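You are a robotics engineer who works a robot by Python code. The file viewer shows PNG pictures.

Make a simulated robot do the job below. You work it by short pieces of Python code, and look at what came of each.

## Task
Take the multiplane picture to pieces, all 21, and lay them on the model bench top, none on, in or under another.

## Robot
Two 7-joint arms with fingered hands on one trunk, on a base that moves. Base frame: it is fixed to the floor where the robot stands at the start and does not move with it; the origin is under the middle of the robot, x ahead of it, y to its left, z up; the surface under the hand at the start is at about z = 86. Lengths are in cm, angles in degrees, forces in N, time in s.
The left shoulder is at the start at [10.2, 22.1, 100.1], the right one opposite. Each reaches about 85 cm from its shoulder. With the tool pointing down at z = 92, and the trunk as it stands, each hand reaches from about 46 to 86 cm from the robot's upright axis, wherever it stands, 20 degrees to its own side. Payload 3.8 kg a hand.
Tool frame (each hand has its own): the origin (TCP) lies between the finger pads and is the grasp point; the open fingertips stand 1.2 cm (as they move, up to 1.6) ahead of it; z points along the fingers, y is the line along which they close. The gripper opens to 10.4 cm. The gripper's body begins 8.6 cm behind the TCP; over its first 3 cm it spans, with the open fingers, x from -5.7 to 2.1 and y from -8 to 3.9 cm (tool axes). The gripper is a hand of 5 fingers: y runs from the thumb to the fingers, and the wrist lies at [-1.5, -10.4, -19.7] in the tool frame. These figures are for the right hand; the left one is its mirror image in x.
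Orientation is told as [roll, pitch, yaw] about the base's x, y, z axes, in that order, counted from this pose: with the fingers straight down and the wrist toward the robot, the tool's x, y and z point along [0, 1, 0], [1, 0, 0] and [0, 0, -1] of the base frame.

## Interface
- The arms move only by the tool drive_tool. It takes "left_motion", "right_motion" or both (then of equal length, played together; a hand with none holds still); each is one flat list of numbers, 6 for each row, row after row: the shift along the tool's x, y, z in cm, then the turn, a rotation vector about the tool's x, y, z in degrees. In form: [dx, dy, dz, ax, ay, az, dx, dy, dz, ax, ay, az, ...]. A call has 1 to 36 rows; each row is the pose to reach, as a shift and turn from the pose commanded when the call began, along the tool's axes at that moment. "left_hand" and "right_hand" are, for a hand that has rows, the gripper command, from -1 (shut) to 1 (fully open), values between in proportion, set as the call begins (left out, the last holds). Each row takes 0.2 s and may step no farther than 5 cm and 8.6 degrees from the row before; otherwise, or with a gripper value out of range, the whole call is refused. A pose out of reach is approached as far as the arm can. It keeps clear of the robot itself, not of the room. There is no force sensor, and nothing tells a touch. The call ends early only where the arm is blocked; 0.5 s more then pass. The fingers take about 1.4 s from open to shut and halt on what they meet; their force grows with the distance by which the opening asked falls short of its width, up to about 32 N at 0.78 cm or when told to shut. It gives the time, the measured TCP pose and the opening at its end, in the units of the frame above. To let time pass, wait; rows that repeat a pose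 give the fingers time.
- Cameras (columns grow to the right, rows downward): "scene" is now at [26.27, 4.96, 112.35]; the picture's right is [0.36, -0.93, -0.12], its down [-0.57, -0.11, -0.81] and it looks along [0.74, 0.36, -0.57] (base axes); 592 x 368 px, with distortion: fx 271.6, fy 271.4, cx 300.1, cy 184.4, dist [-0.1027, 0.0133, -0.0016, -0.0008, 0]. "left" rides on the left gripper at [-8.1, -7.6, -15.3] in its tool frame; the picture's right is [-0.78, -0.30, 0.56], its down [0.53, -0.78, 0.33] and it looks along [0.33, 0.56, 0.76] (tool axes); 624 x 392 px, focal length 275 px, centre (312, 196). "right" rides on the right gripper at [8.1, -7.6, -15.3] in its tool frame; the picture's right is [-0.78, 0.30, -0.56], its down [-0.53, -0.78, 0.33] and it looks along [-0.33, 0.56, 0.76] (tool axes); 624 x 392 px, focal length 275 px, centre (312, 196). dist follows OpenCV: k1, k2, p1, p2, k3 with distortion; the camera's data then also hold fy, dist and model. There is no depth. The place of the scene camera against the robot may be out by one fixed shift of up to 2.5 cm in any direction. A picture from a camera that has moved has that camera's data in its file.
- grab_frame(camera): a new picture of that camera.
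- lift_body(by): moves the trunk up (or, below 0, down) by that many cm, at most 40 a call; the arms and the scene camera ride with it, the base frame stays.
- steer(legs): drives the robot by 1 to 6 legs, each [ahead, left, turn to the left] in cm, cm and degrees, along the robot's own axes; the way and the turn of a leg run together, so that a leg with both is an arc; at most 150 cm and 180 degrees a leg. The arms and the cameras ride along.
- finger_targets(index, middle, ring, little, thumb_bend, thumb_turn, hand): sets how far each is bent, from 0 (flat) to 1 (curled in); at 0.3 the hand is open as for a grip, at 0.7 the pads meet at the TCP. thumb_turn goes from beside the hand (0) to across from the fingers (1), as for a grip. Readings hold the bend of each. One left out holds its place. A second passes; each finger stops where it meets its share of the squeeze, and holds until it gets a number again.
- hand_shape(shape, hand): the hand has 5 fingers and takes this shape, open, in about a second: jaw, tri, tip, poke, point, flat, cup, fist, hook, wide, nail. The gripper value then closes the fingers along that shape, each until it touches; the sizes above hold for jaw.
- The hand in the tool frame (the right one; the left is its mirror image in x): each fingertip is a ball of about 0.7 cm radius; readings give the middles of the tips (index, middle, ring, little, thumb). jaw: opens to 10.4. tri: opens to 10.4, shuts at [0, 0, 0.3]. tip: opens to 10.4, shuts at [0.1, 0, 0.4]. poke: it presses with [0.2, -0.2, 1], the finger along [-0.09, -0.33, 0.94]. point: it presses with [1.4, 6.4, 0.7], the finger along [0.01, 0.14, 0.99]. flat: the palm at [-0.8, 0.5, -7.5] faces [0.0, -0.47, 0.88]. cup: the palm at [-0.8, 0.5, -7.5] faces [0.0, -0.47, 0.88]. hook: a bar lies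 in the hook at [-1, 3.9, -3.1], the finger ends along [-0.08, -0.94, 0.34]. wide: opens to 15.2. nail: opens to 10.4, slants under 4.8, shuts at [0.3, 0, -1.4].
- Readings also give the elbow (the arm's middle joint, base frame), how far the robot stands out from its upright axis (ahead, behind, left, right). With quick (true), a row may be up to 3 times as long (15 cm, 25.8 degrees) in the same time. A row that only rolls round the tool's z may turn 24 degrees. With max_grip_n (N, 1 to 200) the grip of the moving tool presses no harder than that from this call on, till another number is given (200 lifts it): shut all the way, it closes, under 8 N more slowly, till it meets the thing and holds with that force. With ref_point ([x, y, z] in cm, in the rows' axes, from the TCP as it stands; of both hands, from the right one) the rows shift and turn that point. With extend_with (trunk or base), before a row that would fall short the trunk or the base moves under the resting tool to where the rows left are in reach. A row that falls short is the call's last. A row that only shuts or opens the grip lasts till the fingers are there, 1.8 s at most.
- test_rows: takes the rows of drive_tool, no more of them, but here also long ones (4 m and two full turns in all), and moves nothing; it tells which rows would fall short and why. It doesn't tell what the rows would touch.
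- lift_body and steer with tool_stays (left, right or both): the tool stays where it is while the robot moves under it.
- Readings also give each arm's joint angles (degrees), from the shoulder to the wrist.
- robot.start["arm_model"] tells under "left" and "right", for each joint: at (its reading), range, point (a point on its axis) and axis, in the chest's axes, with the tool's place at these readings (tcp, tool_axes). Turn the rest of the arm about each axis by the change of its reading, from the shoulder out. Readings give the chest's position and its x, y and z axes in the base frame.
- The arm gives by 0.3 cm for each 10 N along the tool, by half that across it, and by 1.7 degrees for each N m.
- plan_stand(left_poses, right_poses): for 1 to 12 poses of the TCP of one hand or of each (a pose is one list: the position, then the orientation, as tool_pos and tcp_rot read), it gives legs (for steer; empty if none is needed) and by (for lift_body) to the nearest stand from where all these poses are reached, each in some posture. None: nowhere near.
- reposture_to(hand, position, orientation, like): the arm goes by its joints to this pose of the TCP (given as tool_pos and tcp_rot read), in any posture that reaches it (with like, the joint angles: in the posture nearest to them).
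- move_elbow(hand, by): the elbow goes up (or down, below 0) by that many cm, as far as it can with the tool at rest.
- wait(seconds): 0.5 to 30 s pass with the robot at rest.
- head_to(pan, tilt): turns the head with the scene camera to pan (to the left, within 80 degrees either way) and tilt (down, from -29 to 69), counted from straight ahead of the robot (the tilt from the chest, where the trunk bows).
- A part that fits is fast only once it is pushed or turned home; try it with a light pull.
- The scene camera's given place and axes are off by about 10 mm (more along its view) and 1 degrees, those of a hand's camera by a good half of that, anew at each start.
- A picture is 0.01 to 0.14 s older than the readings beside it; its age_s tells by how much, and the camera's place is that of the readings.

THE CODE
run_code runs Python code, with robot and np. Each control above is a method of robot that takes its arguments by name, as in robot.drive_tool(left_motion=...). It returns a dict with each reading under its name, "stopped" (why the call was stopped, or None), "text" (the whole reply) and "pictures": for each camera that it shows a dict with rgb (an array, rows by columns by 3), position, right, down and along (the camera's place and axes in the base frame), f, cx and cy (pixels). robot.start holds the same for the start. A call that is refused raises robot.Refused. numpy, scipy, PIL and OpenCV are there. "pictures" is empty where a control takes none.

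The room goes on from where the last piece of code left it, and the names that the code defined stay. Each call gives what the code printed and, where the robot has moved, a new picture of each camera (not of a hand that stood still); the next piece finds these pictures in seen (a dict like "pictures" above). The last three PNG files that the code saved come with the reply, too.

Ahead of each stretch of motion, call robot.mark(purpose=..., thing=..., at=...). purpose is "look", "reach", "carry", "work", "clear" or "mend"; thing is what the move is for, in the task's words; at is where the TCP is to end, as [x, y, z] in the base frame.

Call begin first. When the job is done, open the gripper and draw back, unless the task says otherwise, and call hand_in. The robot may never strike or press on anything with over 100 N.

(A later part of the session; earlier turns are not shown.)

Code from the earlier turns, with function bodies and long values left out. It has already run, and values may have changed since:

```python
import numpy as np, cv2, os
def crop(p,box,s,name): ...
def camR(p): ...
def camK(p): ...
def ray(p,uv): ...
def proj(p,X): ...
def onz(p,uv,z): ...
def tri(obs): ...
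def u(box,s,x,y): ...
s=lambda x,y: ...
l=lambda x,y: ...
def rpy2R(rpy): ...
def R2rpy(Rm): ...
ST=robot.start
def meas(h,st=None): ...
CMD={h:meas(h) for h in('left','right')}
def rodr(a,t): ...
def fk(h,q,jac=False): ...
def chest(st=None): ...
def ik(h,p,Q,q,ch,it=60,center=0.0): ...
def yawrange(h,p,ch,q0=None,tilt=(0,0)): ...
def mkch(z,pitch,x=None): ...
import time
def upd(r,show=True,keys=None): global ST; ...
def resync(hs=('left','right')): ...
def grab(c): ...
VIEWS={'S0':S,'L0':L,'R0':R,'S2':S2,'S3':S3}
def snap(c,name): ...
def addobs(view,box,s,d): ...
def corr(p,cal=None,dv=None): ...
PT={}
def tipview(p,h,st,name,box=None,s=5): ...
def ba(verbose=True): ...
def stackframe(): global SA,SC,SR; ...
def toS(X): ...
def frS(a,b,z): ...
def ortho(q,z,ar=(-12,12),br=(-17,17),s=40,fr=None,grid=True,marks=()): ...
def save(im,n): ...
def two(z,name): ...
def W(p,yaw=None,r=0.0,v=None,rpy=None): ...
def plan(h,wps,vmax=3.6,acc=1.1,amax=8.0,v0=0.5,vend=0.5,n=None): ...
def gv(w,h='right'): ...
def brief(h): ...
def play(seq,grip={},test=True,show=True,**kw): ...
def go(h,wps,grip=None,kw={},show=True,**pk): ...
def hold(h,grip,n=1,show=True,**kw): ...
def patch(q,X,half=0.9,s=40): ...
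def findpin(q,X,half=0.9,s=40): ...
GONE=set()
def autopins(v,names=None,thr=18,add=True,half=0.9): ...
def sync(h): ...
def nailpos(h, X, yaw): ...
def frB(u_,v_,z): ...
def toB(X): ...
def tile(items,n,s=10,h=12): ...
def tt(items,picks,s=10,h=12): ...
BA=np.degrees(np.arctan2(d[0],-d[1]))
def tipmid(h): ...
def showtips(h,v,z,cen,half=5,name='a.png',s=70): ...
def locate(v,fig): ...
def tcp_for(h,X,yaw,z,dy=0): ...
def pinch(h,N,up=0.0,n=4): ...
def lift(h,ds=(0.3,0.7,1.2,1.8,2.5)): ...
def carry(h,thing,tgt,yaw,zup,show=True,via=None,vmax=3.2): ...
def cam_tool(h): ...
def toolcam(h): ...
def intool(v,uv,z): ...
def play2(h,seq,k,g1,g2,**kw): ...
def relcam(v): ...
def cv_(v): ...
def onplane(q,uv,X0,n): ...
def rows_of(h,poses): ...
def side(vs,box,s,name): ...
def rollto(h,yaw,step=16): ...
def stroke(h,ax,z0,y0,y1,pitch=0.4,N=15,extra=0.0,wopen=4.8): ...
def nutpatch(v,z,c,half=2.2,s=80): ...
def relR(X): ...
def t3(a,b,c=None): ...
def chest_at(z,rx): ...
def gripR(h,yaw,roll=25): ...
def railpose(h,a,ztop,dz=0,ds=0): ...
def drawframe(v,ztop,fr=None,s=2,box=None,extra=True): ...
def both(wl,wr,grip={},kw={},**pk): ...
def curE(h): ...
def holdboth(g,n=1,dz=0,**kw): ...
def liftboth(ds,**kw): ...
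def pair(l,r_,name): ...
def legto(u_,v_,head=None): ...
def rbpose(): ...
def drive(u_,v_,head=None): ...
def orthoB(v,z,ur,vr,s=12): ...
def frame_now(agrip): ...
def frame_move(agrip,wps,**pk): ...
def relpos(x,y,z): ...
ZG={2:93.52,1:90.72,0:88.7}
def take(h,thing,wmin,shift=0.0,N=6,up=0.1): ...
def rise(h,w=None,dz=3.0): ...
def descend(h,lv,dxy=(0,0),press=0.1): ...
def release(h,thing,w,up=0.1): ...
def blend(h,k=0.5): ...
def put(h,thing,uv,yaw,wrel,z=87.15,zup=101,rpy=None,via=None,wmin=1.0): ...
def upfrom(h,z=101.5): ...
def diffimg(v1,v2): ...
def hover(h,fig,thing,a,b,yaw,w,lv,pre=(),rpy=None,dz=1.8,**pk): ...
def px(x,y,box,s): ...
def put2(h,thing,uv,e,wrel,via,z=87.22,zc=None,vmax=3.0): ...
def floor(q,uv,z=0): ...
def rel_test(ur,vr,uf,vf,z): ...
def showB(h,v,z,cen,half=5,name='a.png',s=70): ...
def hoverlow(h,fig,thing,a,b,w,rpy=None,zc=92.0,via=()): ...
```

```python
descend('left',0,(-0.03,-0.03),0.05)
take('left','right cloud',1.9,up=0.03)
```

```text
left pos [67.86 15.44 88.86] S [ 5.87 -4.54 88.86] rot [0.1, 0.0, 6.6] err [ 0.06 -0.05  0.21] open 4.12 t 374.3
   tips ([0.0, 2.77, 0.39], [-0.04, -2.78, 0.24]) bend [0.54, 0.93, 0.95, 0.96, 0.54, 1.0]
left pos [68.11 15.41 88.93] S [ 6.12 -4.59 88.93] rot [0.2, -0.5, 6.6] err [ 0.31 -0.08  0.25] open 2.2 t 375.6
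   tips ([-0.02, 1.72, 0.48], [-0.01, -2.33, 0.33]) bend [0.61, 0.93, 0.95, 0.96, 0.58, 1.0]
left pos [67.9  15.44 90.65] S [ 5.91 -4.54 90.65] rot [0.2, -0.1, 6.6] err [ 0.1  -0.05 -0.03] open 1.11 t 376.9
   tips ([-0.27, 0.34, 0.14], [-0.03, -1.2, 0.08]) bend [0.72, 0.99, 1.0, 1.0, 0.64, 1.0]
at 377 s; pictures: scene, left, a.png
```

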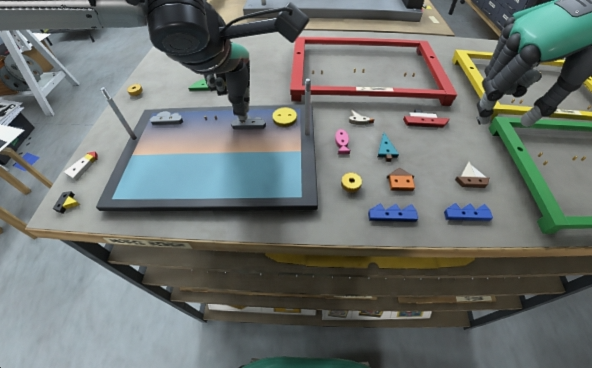

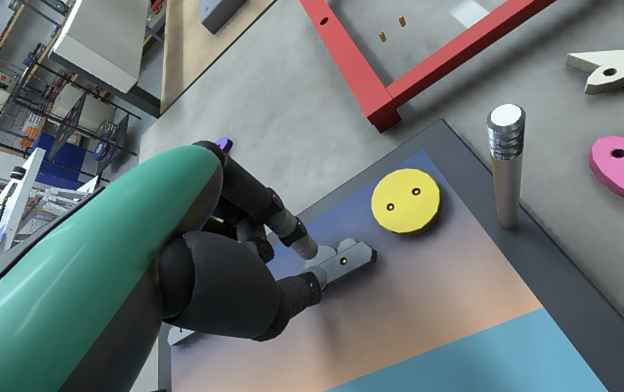

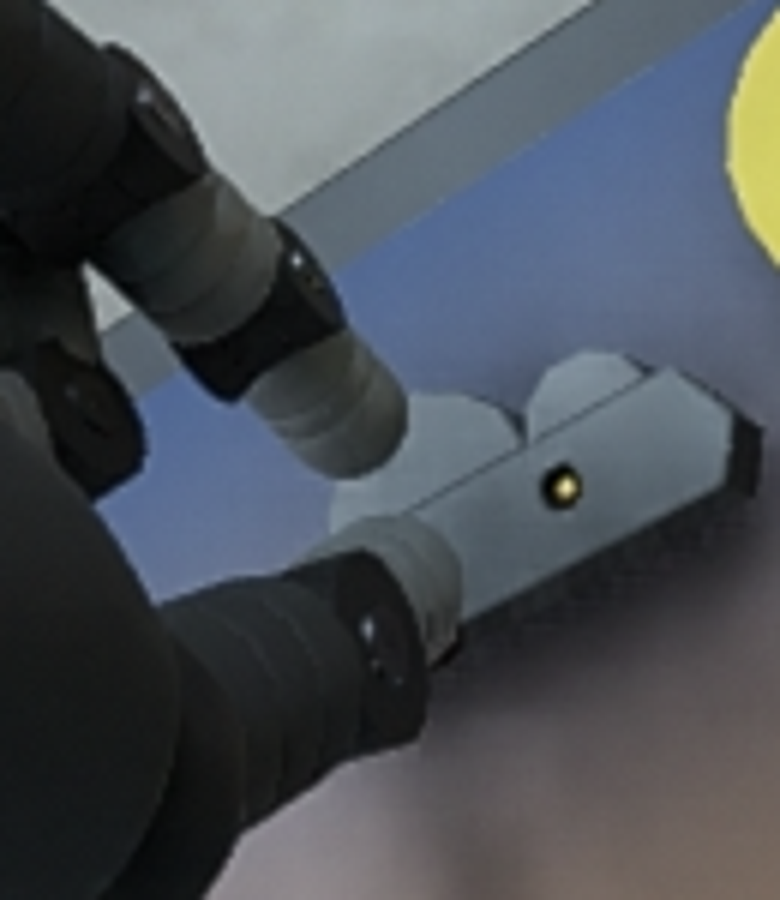

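```python
h='left'
robot.mark(purpose='mend',thing='right cloud',at=list(frS(5.9,-4.45,87.2).round(1)))
upd(robot.hand_shape(shape='nail',hand='left'),False)
p=frS(5.85,-4.45,0)
go(h,[W([p[0],p[1],90.0],rpy=[0,0,SA],v=0.25)],grip=gv(3.7,h),kw=dict(max_grip_n=200),v0=0.2,vend=0.2)
time.sleep(0.4);v='Lh_cloudR2';snap(h,v);off=locate(v,'cloudR')
showtips(h,v,88.5,(5.9,-4.4))
```

```text
left pos [67.89 15.43 89.89] S [ 5.9  -4.55 89.89] rot [0.2, 0.0, 6.6] err [ 0.06 -0.09 -0.11] open 4.4 t 379.1
   tips ([-0.26, 2.68, -1.3], [-0.07, -3.05, -1.4]) bend [0.64, 0.93, 0.95, 0.96, 0.39, 1.0]
cloudR pin offsets [array([ 0. , -0.2]), array([ 0.02, -0.2 ])]
tips in S [array([ 8.58, -4.81, 91.19]), array([ 2.85, -4.63, 91.29])]
at 379 s; pictures: scene, left, a.png
```

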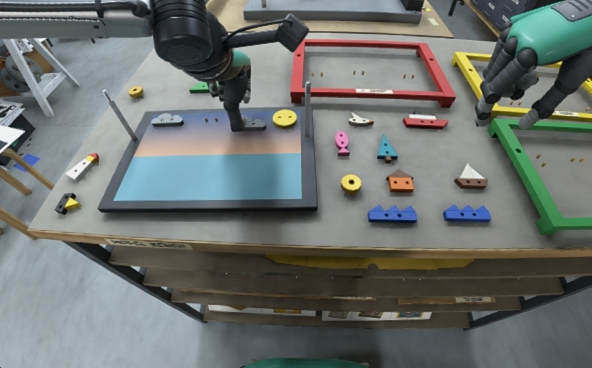

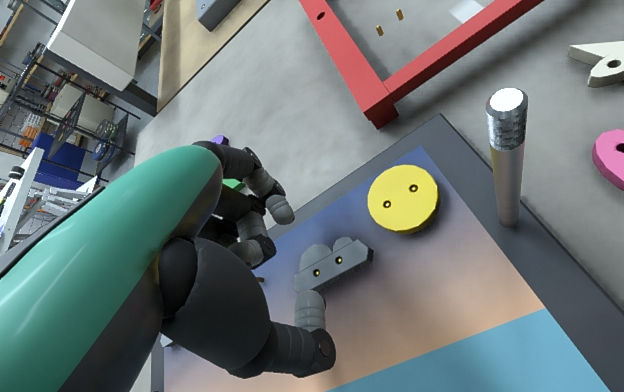

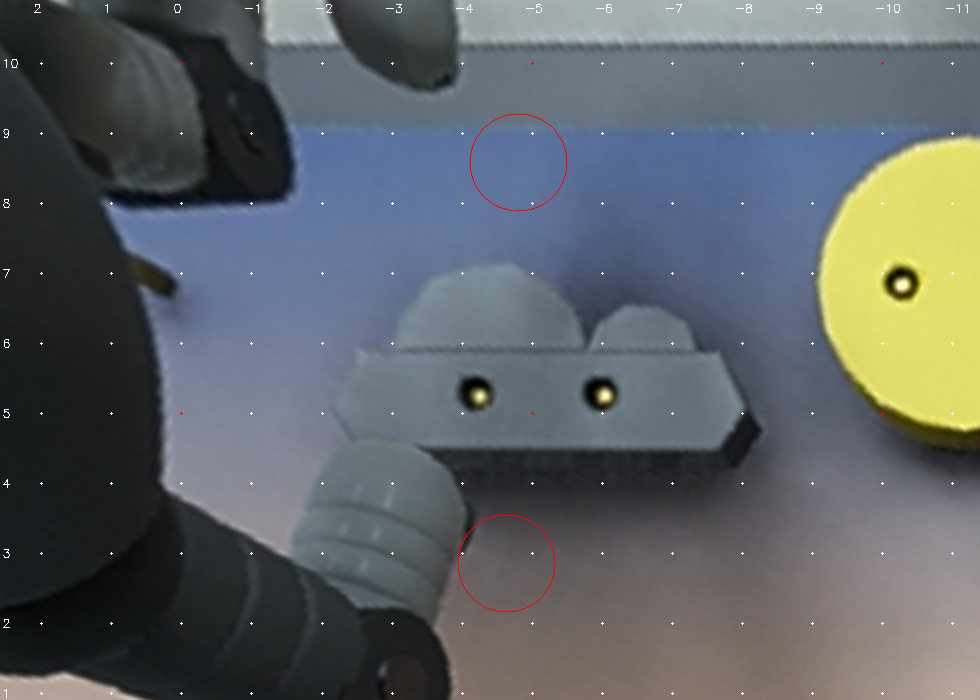

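```python
def descend_n(h,dxy,z=87.05):
    p=CMD[h][0]+SR@np.array([dxy[0],dxy[1],0])
    go(h,[W([p[0],p[1],z+1.2],r=0.3),W([p[0],p[1],z],v=0.45)],vend=0.25,v0=0.3)
    assert ST[h+'_tool_pos'][2]<z+0.45,'stands too high'
descend_n('left',(0.03,0.12))
take('left','right cloud',1.7,up=0.05,N=5)
```

```text
left pos [67.87 15.68 87.02] S [ 5.91 -4.3  87.02] rot [0.2, 0.0, 6.6] err [ 0.03  0.03 -0.03] open 3.8 t 380.7
   tips ([-0.21, 2.52, -1.38], [-0.28, -2.68, -1.48]) bend [0.67, 0.93, 0.95, 0.96, 0.45, 1.0]
left pos [67.88 15.68 87.06] S [ 5.92 -4.3  87.06] rot [0.2, 0.0, 6.5] err [ 0.04  0.03 -0.04] open 2.1 t 382.8
   tips ([-0.32, 1.69, -1.33], [-0.17, -2.02, -1.48]) bend [0.72, 1.0, 1.0, 1.0, 0.5, 1.0]
left pos [67.84 15.65 89.01] S [ 5.88 -4.33 89.01] rot [0.2, 0.0, 6.5] err [-0.    0.   -0.09] open 2.08 t 384.0
   tips ([-0.35, 1.86, -1.3], [-0.17, -2.02, -1.48]) bend [0.72, 0.99, 1.0, 1.0, 0.5, 1.0]
at 384 s; pictures: scene, left, a.png
```

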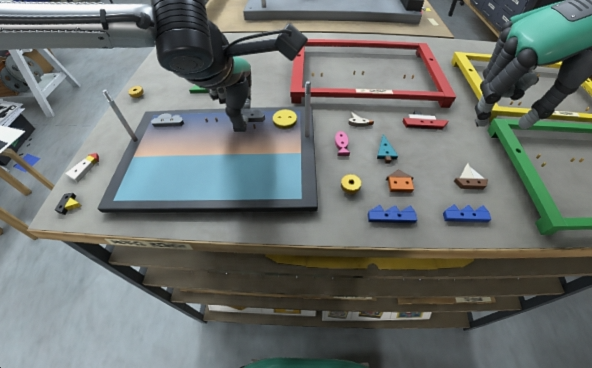

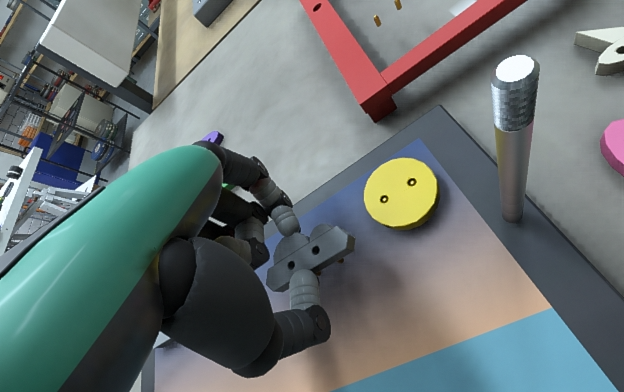

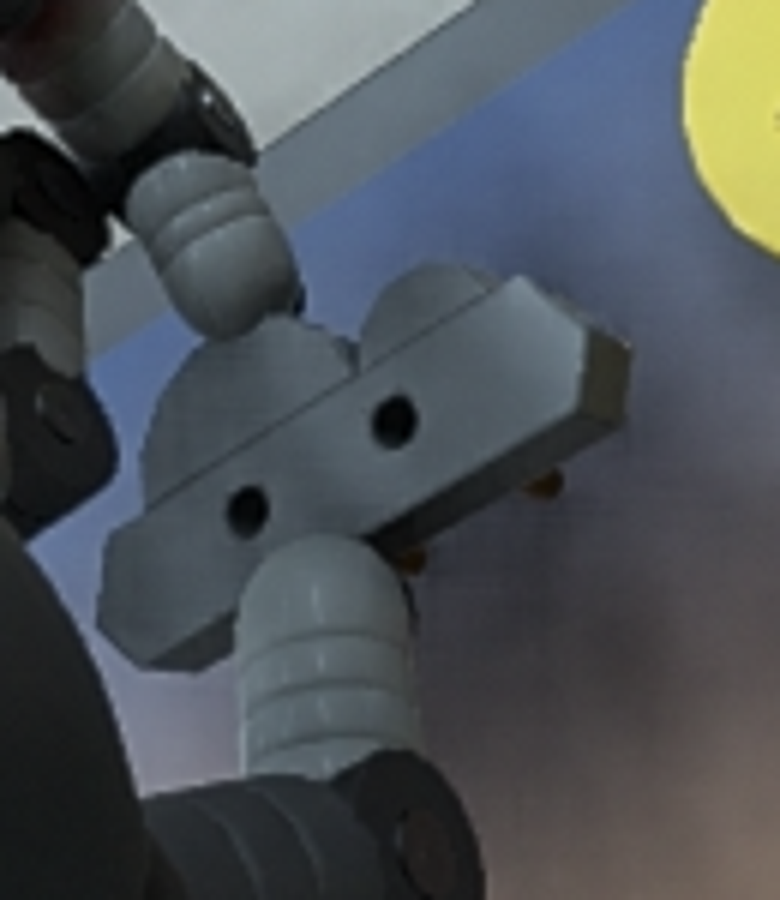

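```python
GONE.add('cloudR')
put2('left','right cloud',(41.5,29.8),[0,0,BA],4.1,[],z=85.45,zc=89.0)
```

```text
left pos [87.86 18.43 85.4 ] S [26.08 -3.82 85.4 ] rot [-0.1, -0.3, 3.4] err [ 0.07  0.02 -0.05] open 2.09 t 386.6
   tips ([-0.35, 1.86, -1.3], [-0.17, -2.02, -1.48]) bend [0.72, 0.99, 1.0, 1.0, 0.5, 1.0]
left pos [87.85 18.43 85.41] S [26.07 -3.82 85.41] rot [-0.2, -0.3, 3.5] err [ 0.06  0.02 -0.12] open 4.13 t 388.5
   tips ([-0.25, 2.78, -1.49], [-0.12, -2.77, -1.47]) bend [0.64, 0.93, 0.95, 0.96, 0.43, 1.0]
at 389 s; pictures: scene, left, b.png
```

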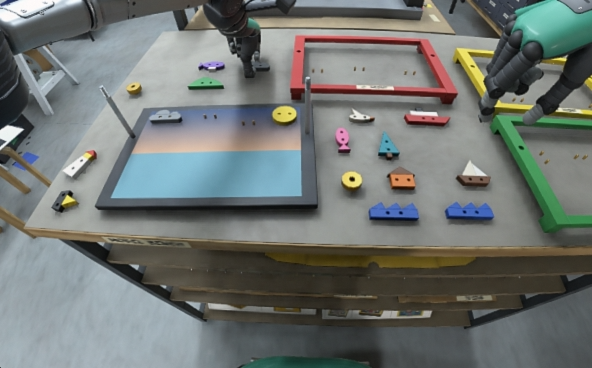

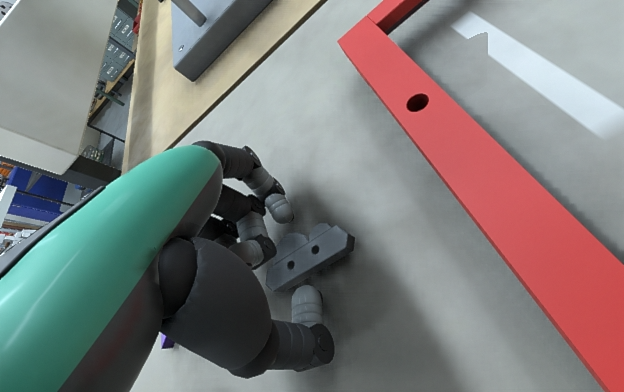

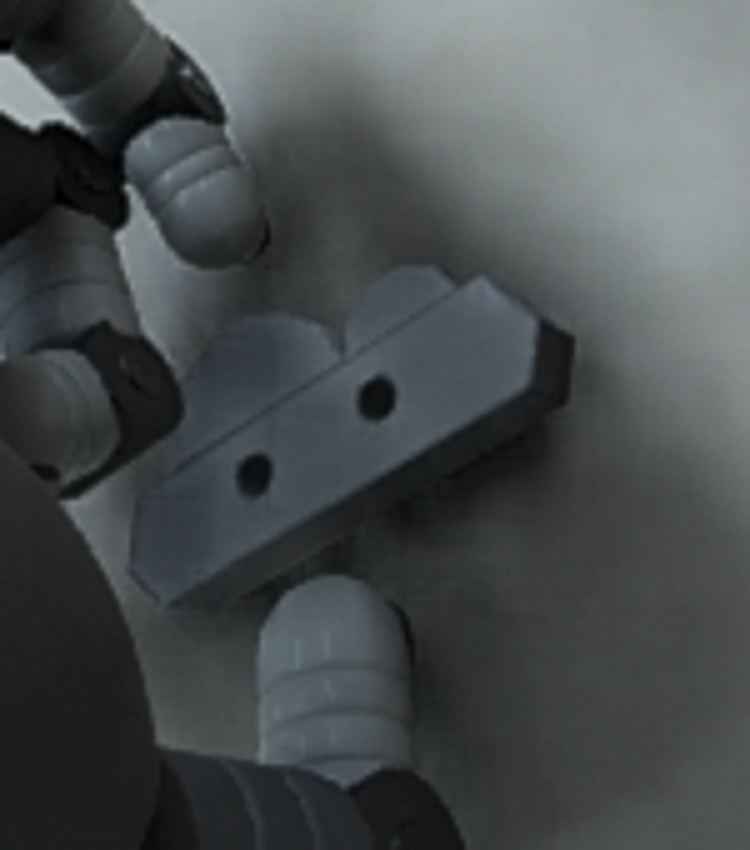

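```python
h='left'
def hovern(h,fig,thing,a,b,w,rpy,zc=90.5,via=(),zh=88.9):
    tg=frS(a,b,87.05);robot.mark(purpose='reach',thing=thing,at=list(tg.round(1)))
    p=CMD[h][0].copy()
    go(h,[W(p+[0,0,1.6],r=0.3),W([p[0],p[1],zc],r=2.5)]+list(via)+[W([tg[0],tg[1],zc],rpy=rpy,r=1.0),W([tg[0],tg[1],zh])],grip=gv(w,h))
    time.sleep(0.4);v='Lh_'+fig;snap(h,v);off=locate(v,fig)
    showtips(h,v,88.5,(a,b));return v
hovern('left','sun','sun',6.9,-11.05,4.75,[0,0,SA-22],via=[W(frS(11,-8,90.5),rpy=[0,0,SA-22],r=3)])
```

```text
left pos [69.7   9.11 89.01] S [  6.99 -11.03  89.01] rot [0.1, 0.1, -15.4] err [0.09 0.03 0.11] open 4.71 t 391.0
   tips ([-0.15, 3.09, -1.37], [-0.08, -3.1, -1.53]) bend [0.6, 0.93, 0.95, 0.96, 0.39, 1.0]
sun pin offsets [array([ 0. , -0.1]), array([ 0. , -0.1])]
tips in S [array([  9.8 , -12.33,  90.37]), array([ 4.08, -9.96, 90.55])]
at 391 s; pictures: scene, left, a.png
```

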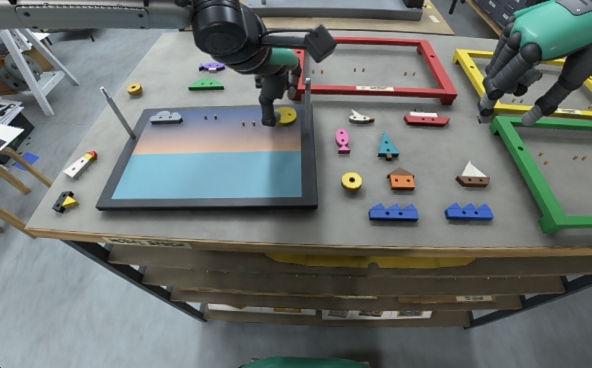

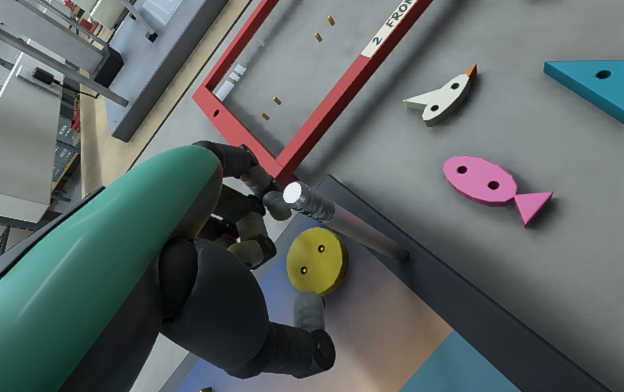

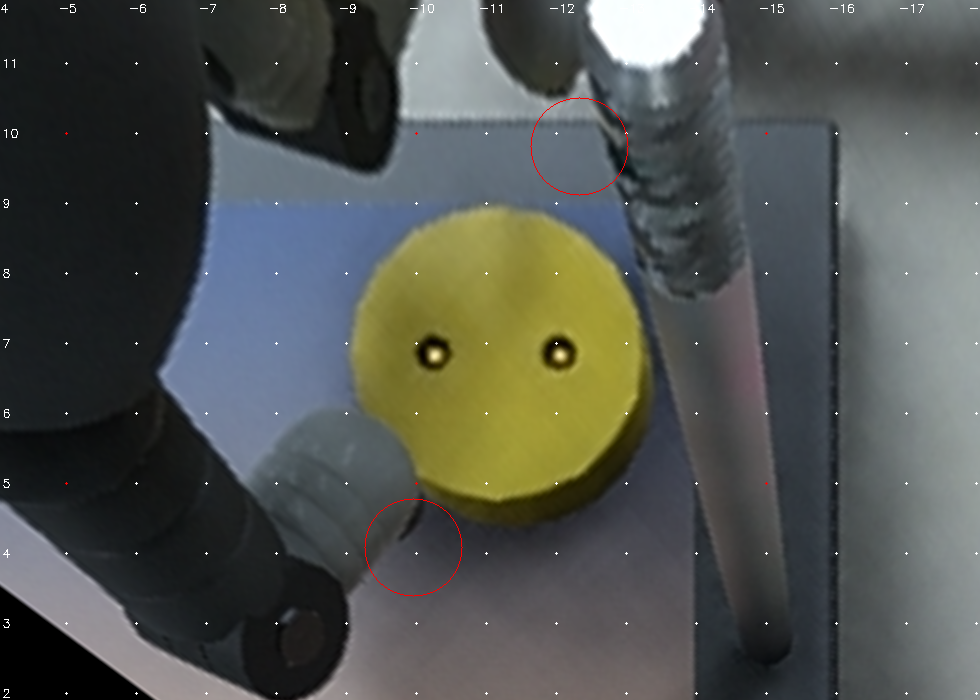

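```python
descend_n('left',(-0.07,0.1),z=86.95)
take('left','sun',3.0,up=0.05,N=5)
```

```text
left pos [69.71  9.08 87.04] S [  6.99 -11.06  87.04] rot [0.1, 0.2, -15.4] err [ 0.18 -0.1   0.09] open 4.71 t 392.1
   tips ([-0.15, 3.09, -1.37], [-0.08, -3.1, -1.53]) bend [0.6, 0.93, 0.95, 0.96, 0.39, 1.0]
left pos [69.72  9.08 87.08] S [  7.   -11.07  87.08] rot [0.1, 0.1, -15.4] err [ 0.19 -0.1   0.08] open 3.69 t 393.6
   tips ([-0.15, 2.67, -1.23], [-0.17, -2.68, -1.53]) bend [0.66, 0.98, 1.0, 1.0, 0.45, 1.0]
left pos [69.67  9.16 89.2 ] S [  6.96 -10.98  89.2 ] rot [0.1, 0.1, -15.3] err [ 0.14 -0.02  0.2 ] open 3.69 t 394.8
   tips ([-0.23, 2.59, -1.3], [-0.17, -2.68, -1.53]) bend [0.66, 1.0, 1.0, 1.0, 0.45, 1.0]
at 395 s; pictures: scene, left, a.png
```

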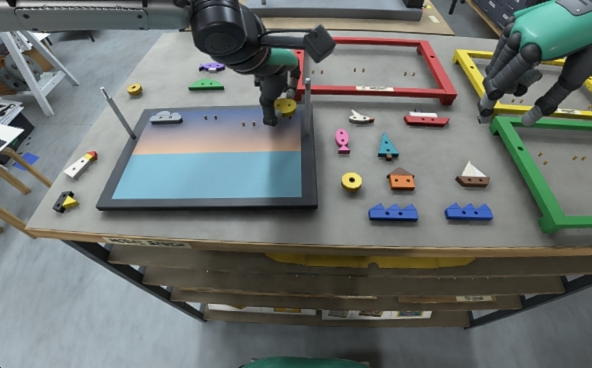

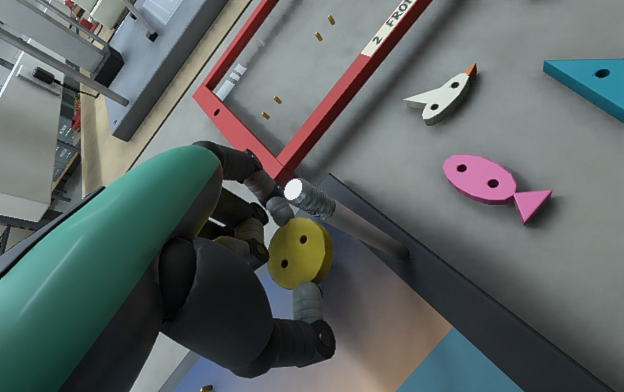

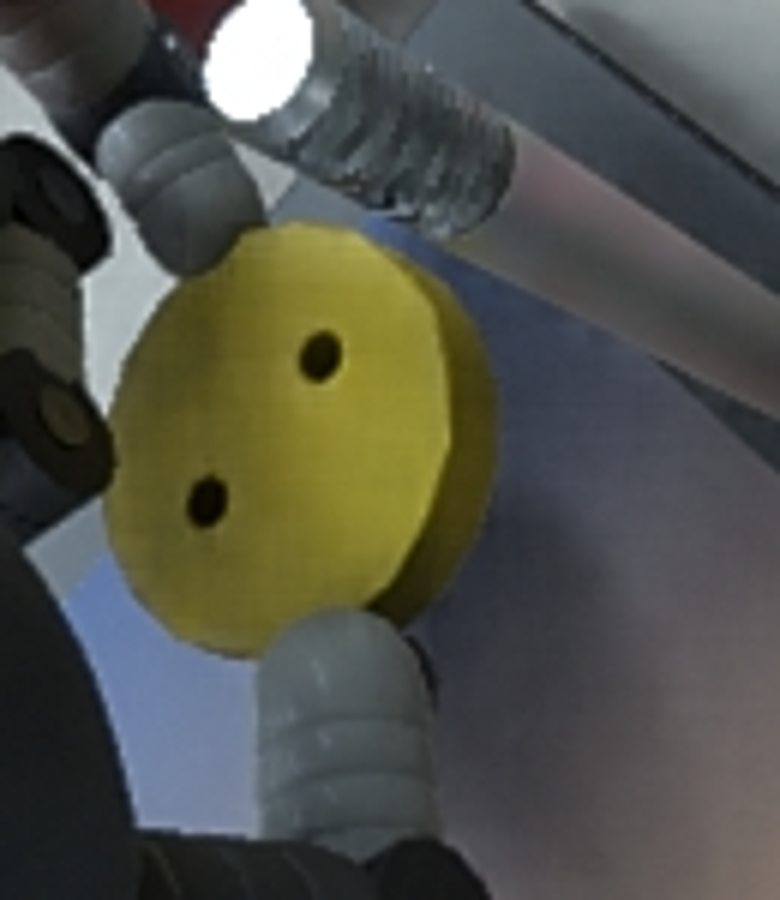

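```python
GONE.add('sun')
put2('left','sun',(34.0,31.0),[0,0,SA-22],4.8,[],z=85.42,zc=89.1)
```

```text
left pos [80.43 16.8  85.42] S [18.52 -4.6  85.42] rot [0.2, 0.0, -15.4] err [0.05 0.03 0.  ] open 3.63 t 396.9
   tips ([-0.23, 2.53, -1.46], [-0.17, -2.68, -1.53]) bend [0.66, 1.0, 1.0, 1.0, 0.45, 1.0]
left pos [80.4  16.79 85.44] S [18.49 -4.61 85.44] rot [0.2, 0.0, -15.4] err [ 0.02  0.02 -0.06] open 4.79 t 398.8
   tips ([-0.09, 3.06, -1.38], [-0.13, -3.27, -1.41]) bend [0.6, 1.0, 1.0, 1.0, 0.38, 1.0]
at 399 s; pictures: scene, left, b.png
```

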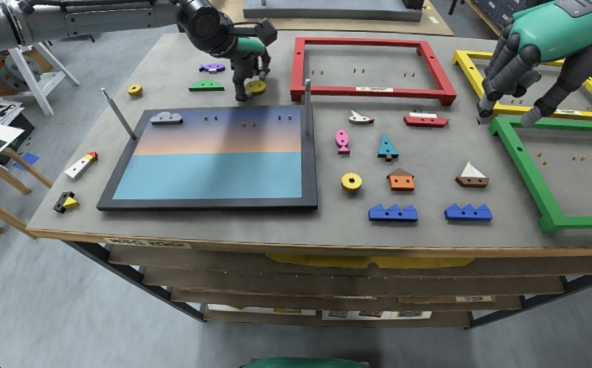

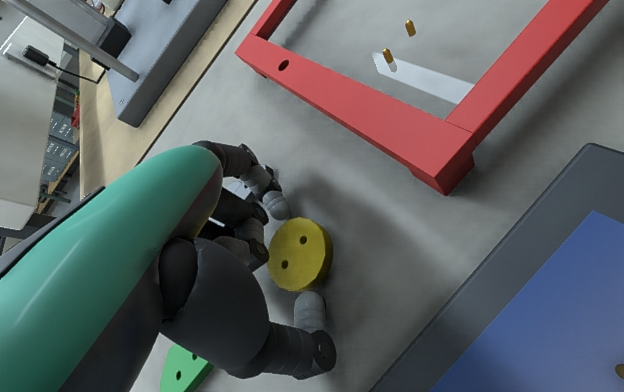

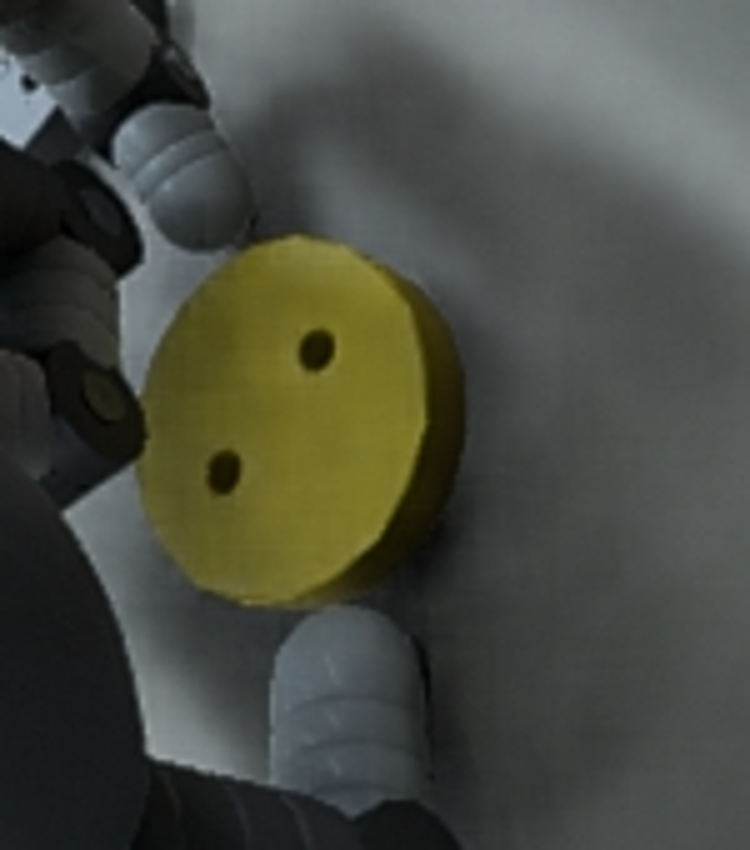

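```python
c=(toS(PT['cloudL1'])+toS(PT['cloudL2']))/2;print(c)
aL,bL=c[0]+0.5,c[1]+0.62
hovern('left','cloudL','left cloud',aL,bL+0.6,3.7,[15,0,SA],via=[W(frS(10,4,90.5),rpy=[15,0,SA],r=3)],zh=89.0)
snap('scene','S28');snap('right','R51')
crop(VIEWS['S28'],(70,0,270,150),6,'b.png')
```

```text
[ 7.04 10.03 88.52]
left pos [67.71 31.35 88.95] S [ 7.52 11.29 88.95] rot [15.0, 0.2, 6.6] err [-0.02  0.03 -0.05] open 3.68 t 401.3
   tips ([-0.19, 2.44, -1.48], [-0.09, -2.56, -1.5]) bend [0.67, 0.93, 0.95, 0.96, 0.46, 1.0]
cloudL pin offsets [array([-0.  , -0.07]), array([-0.  , -0.05])]
tips in S [array([ 9.96, 10.73, 90.32]), array([ 4.96, 10.81, 90.38])]
at 401 s; pictures: scene, left, a.png, b.png
```

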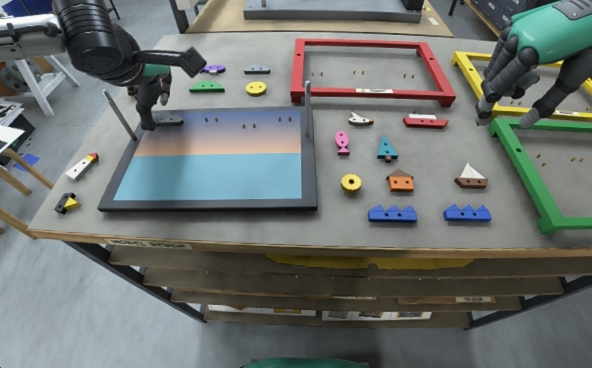

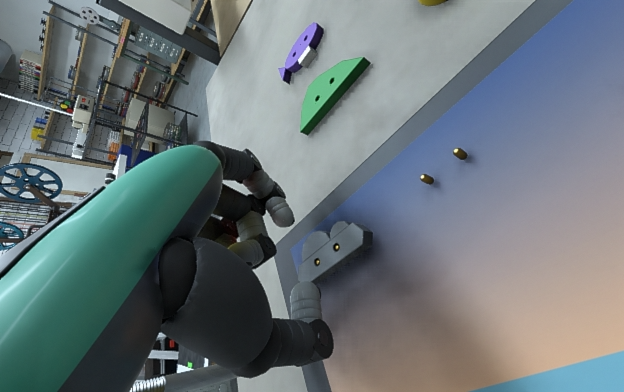

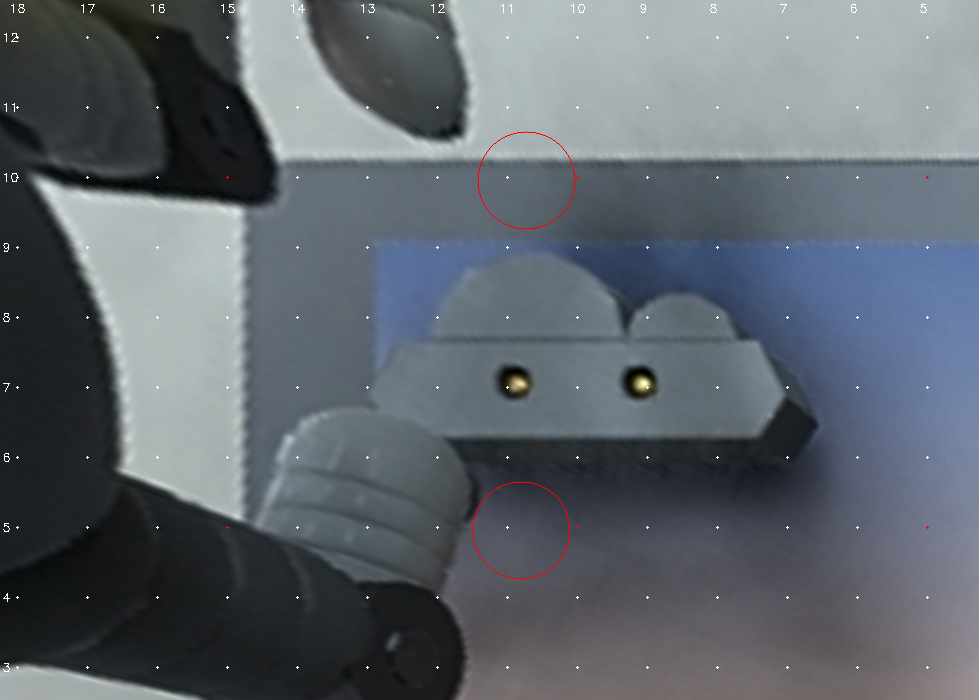

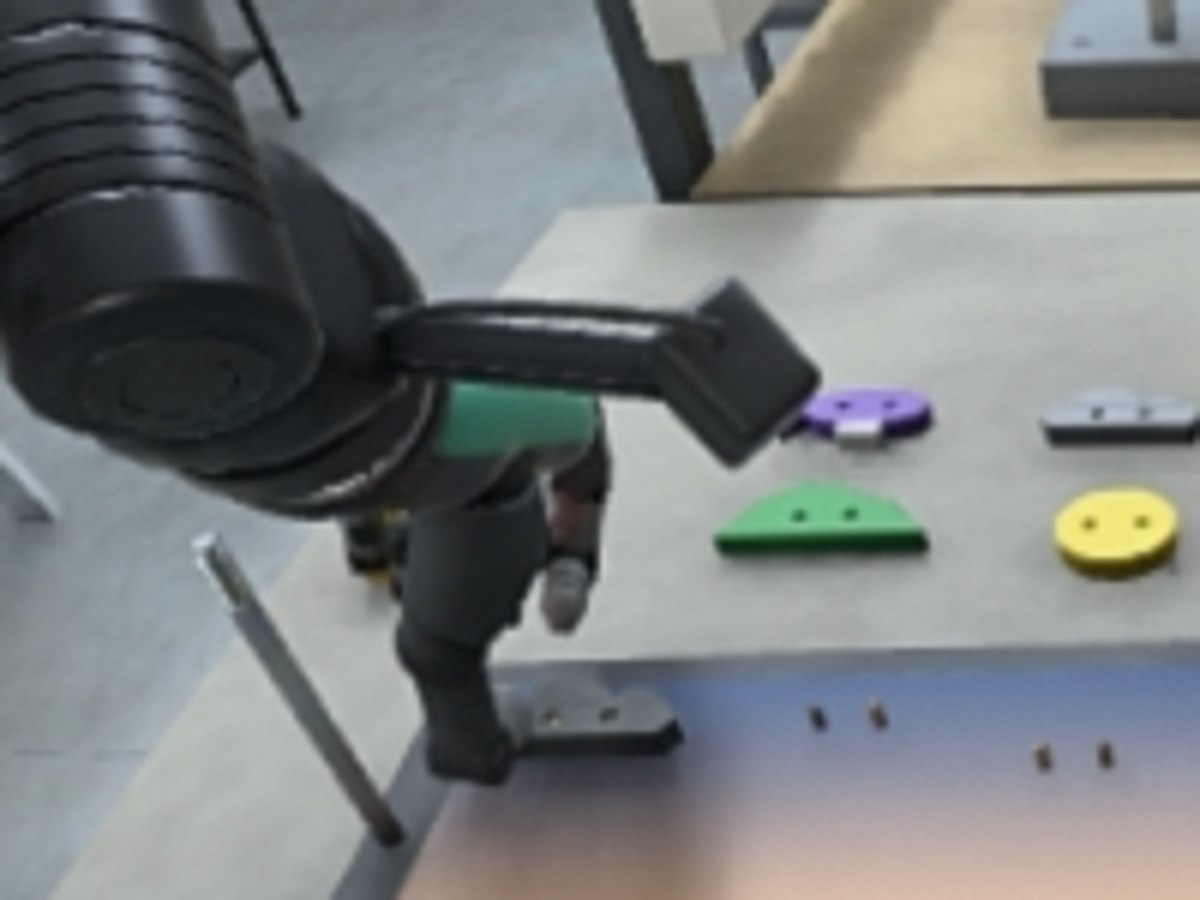

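```python
descend_n('left',(0.1,-0.08),z=87.0)
take('left','left cloud',1.7,up=0.04,N=5)
```

```text
left pos [67.98 31.37 86.9 ] S [ 7.79 11.28 86.9 ] rot [15.0, 0.1, 6.6] err [ 0.14  0.12 -0.1 ] open 3.67 t 402.3
   tips ([-0.21, 2.56, -1.53], [-0.09, -2.56, -1.5]) bend [0.68, 0.93, 0.95, 0.96, 0.46, 1.0]
left pos [67.93 31.29 86.97] S [ 7.73 11.2  86.97] rot [14.9, 0.1, 6.5] err [ 0.09  0.04 -0.07] open 2.26 t 404.1
   tips ([-0.32, 1.81, -1.42], [-0.16, -2.05, -1.46]) bend [0.72, 0.99, 1.0, 1.0, 0.5, 1.0]
left pos [67.99 31.3  89.04] S [ 7.79 11.21 89.04] rot [14.9, 0.2, 6.6] err [0.15 0.05 0.  ] open 2.33 t 405.3
   tips ([-0.32, 1.81, -1.42], [-0.16, -2.05, -1.46]) bend [0.72, 0.97, 1.0, 1.0, 0.5, 1.0]
at 405 s; pictures: scene, left, a.png
```

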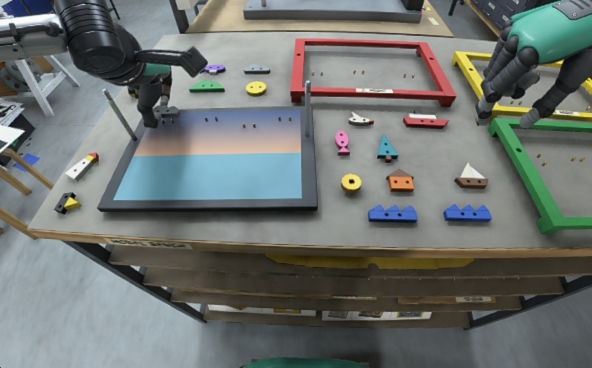

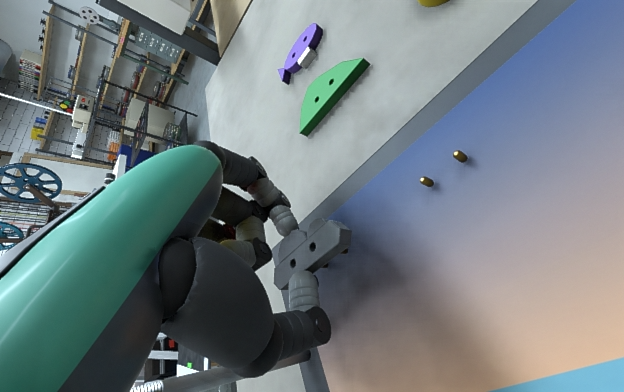

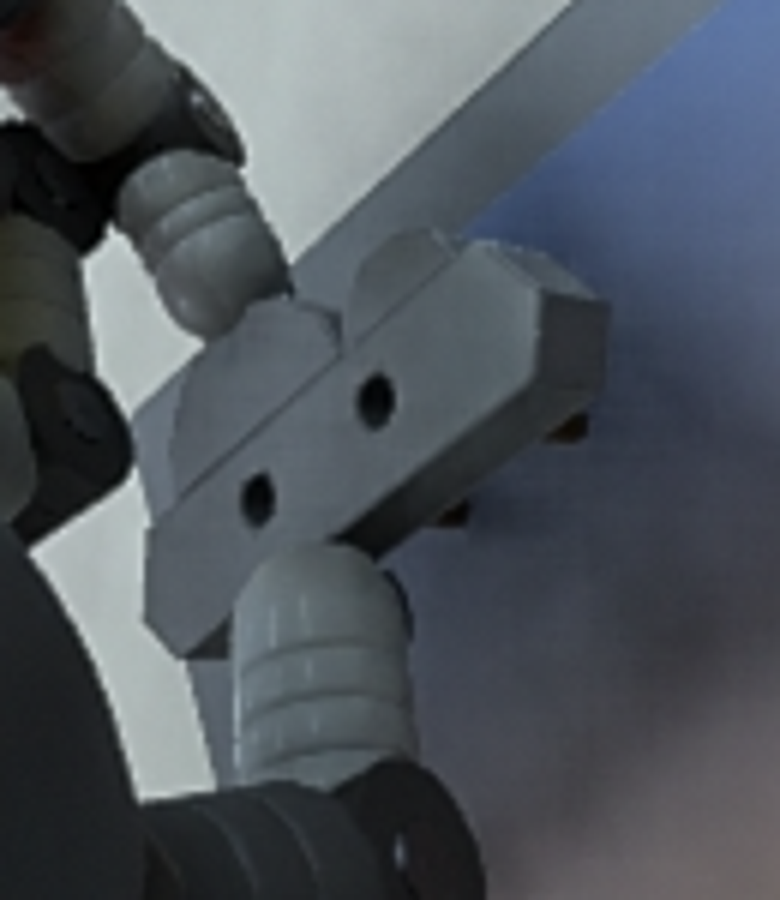

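```python
GONE.add('cloudL')
put2('left','left cloud',(37.5,10.8),[15,0,BA],4.2,[W(frS(14,11.2,89.1),r=4)],z=85.33,zc=89.0)
```

```text
left pos [82.72 37.03 85.57] S [23.07 15.24 85.57] rot [15.1, -0.3, 3.5] err [ 0.05 -0.11  0.24] open 2.22 t 407.8
   tips ([-0.36, 1.69, -1.35], [-0.16, -2.16, -1.46]) bend [0.72, 0.97, 0.99, 1.0, 0.5, 1.0]
left pos [82.63 37.11 85.45] S [22.99 15.33 85.45] rot [15.1, -0.2, 3.5] err [-0.04 -0.03  0.04] open 4.05 t 409.7
   tips ([-0.09, 2.74, -1.38], [-0.1, -2.84, -1.47]) bend [0.65, 0.93, 0.96, 0.97, 0.41, 1.0]
at 410 s; pictures: scene, left, b.png
```

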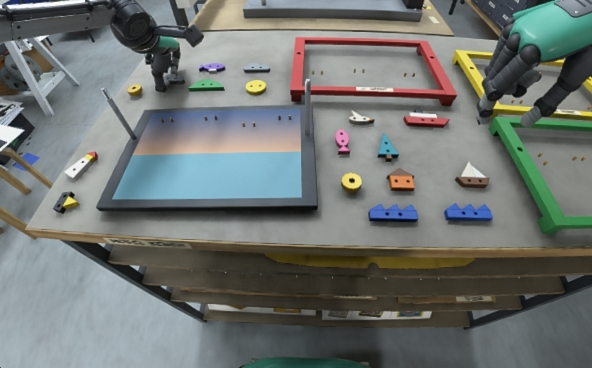

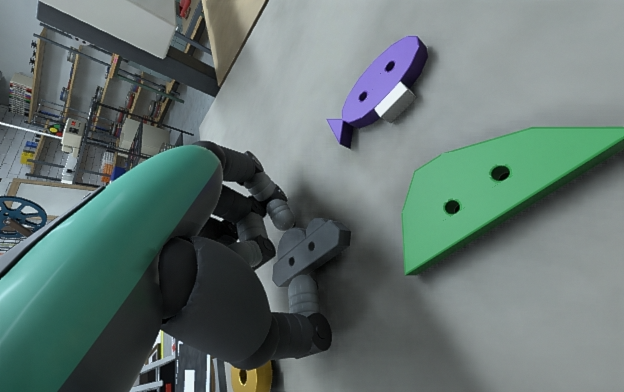

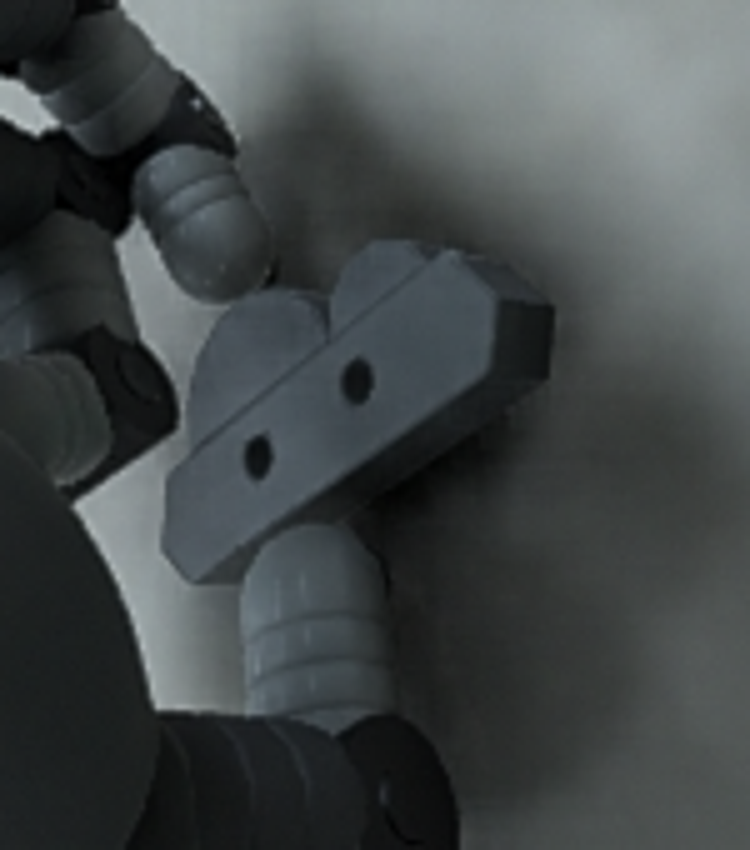

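```python
fin=frB(8,16,106)
robot.mark(purpose='clear',thing='left cloud',at=list(fin.round(1)))
p=CMD['left'][0].copy()
play({'left':[(p+[0,0,d],curE('left')) for d in(0.3,0.9,2.0,3.6,5.6)]},test=False,show=False)
p=CMD['left'][0].copy()
both([W([p[0],p[1],105],r=5),W(fin,rpy=[0,0,BA])],[W(frB(6,66,106))],grip={'left':1,'right':1})
time.sleep(0.3)
snap('scene','F0');snap('left','F1');snap('right','F2')
save(cv2.resize(VIEWS['F0']['rgb'],None,fx=2.4,fy=2.4,interpolation=cv2.INTER_CUBIC),'a.png')
save(orthoB('F0',86.8,(-2,62),(-2,100),13),'b.png')
```

```text
left pos [ 53.53  30.07 105.99] S [ -6.72  11.62 105.99] rot [0.0, -0.3, 3.5] err [-0.   -0.13 -0.01] open 9.71 t 414.7
   tips ([-0.02, 5.71, 0.28], [0.0, -5.9, 0.16]) bend [0.31, 0.93, 0.95, 0.96, 0.34, 0.97]
right pos [ 54.55 -20.06 106.06] S [-11.35 -38.31 106.06] rot [-0.1, 0.1, 93.6] err [ 0.05 -0.23  0.06] open 9.7 t 414.7
   tips ([-0.04, 5.78, 0.17], [-0.02, -5.89, 0.02]) bend [0.3, 0.93, 0.95, 0.96, 0.35, 0.98]
at 415 s; pictures: scene, right, left, a.png, b.png
```

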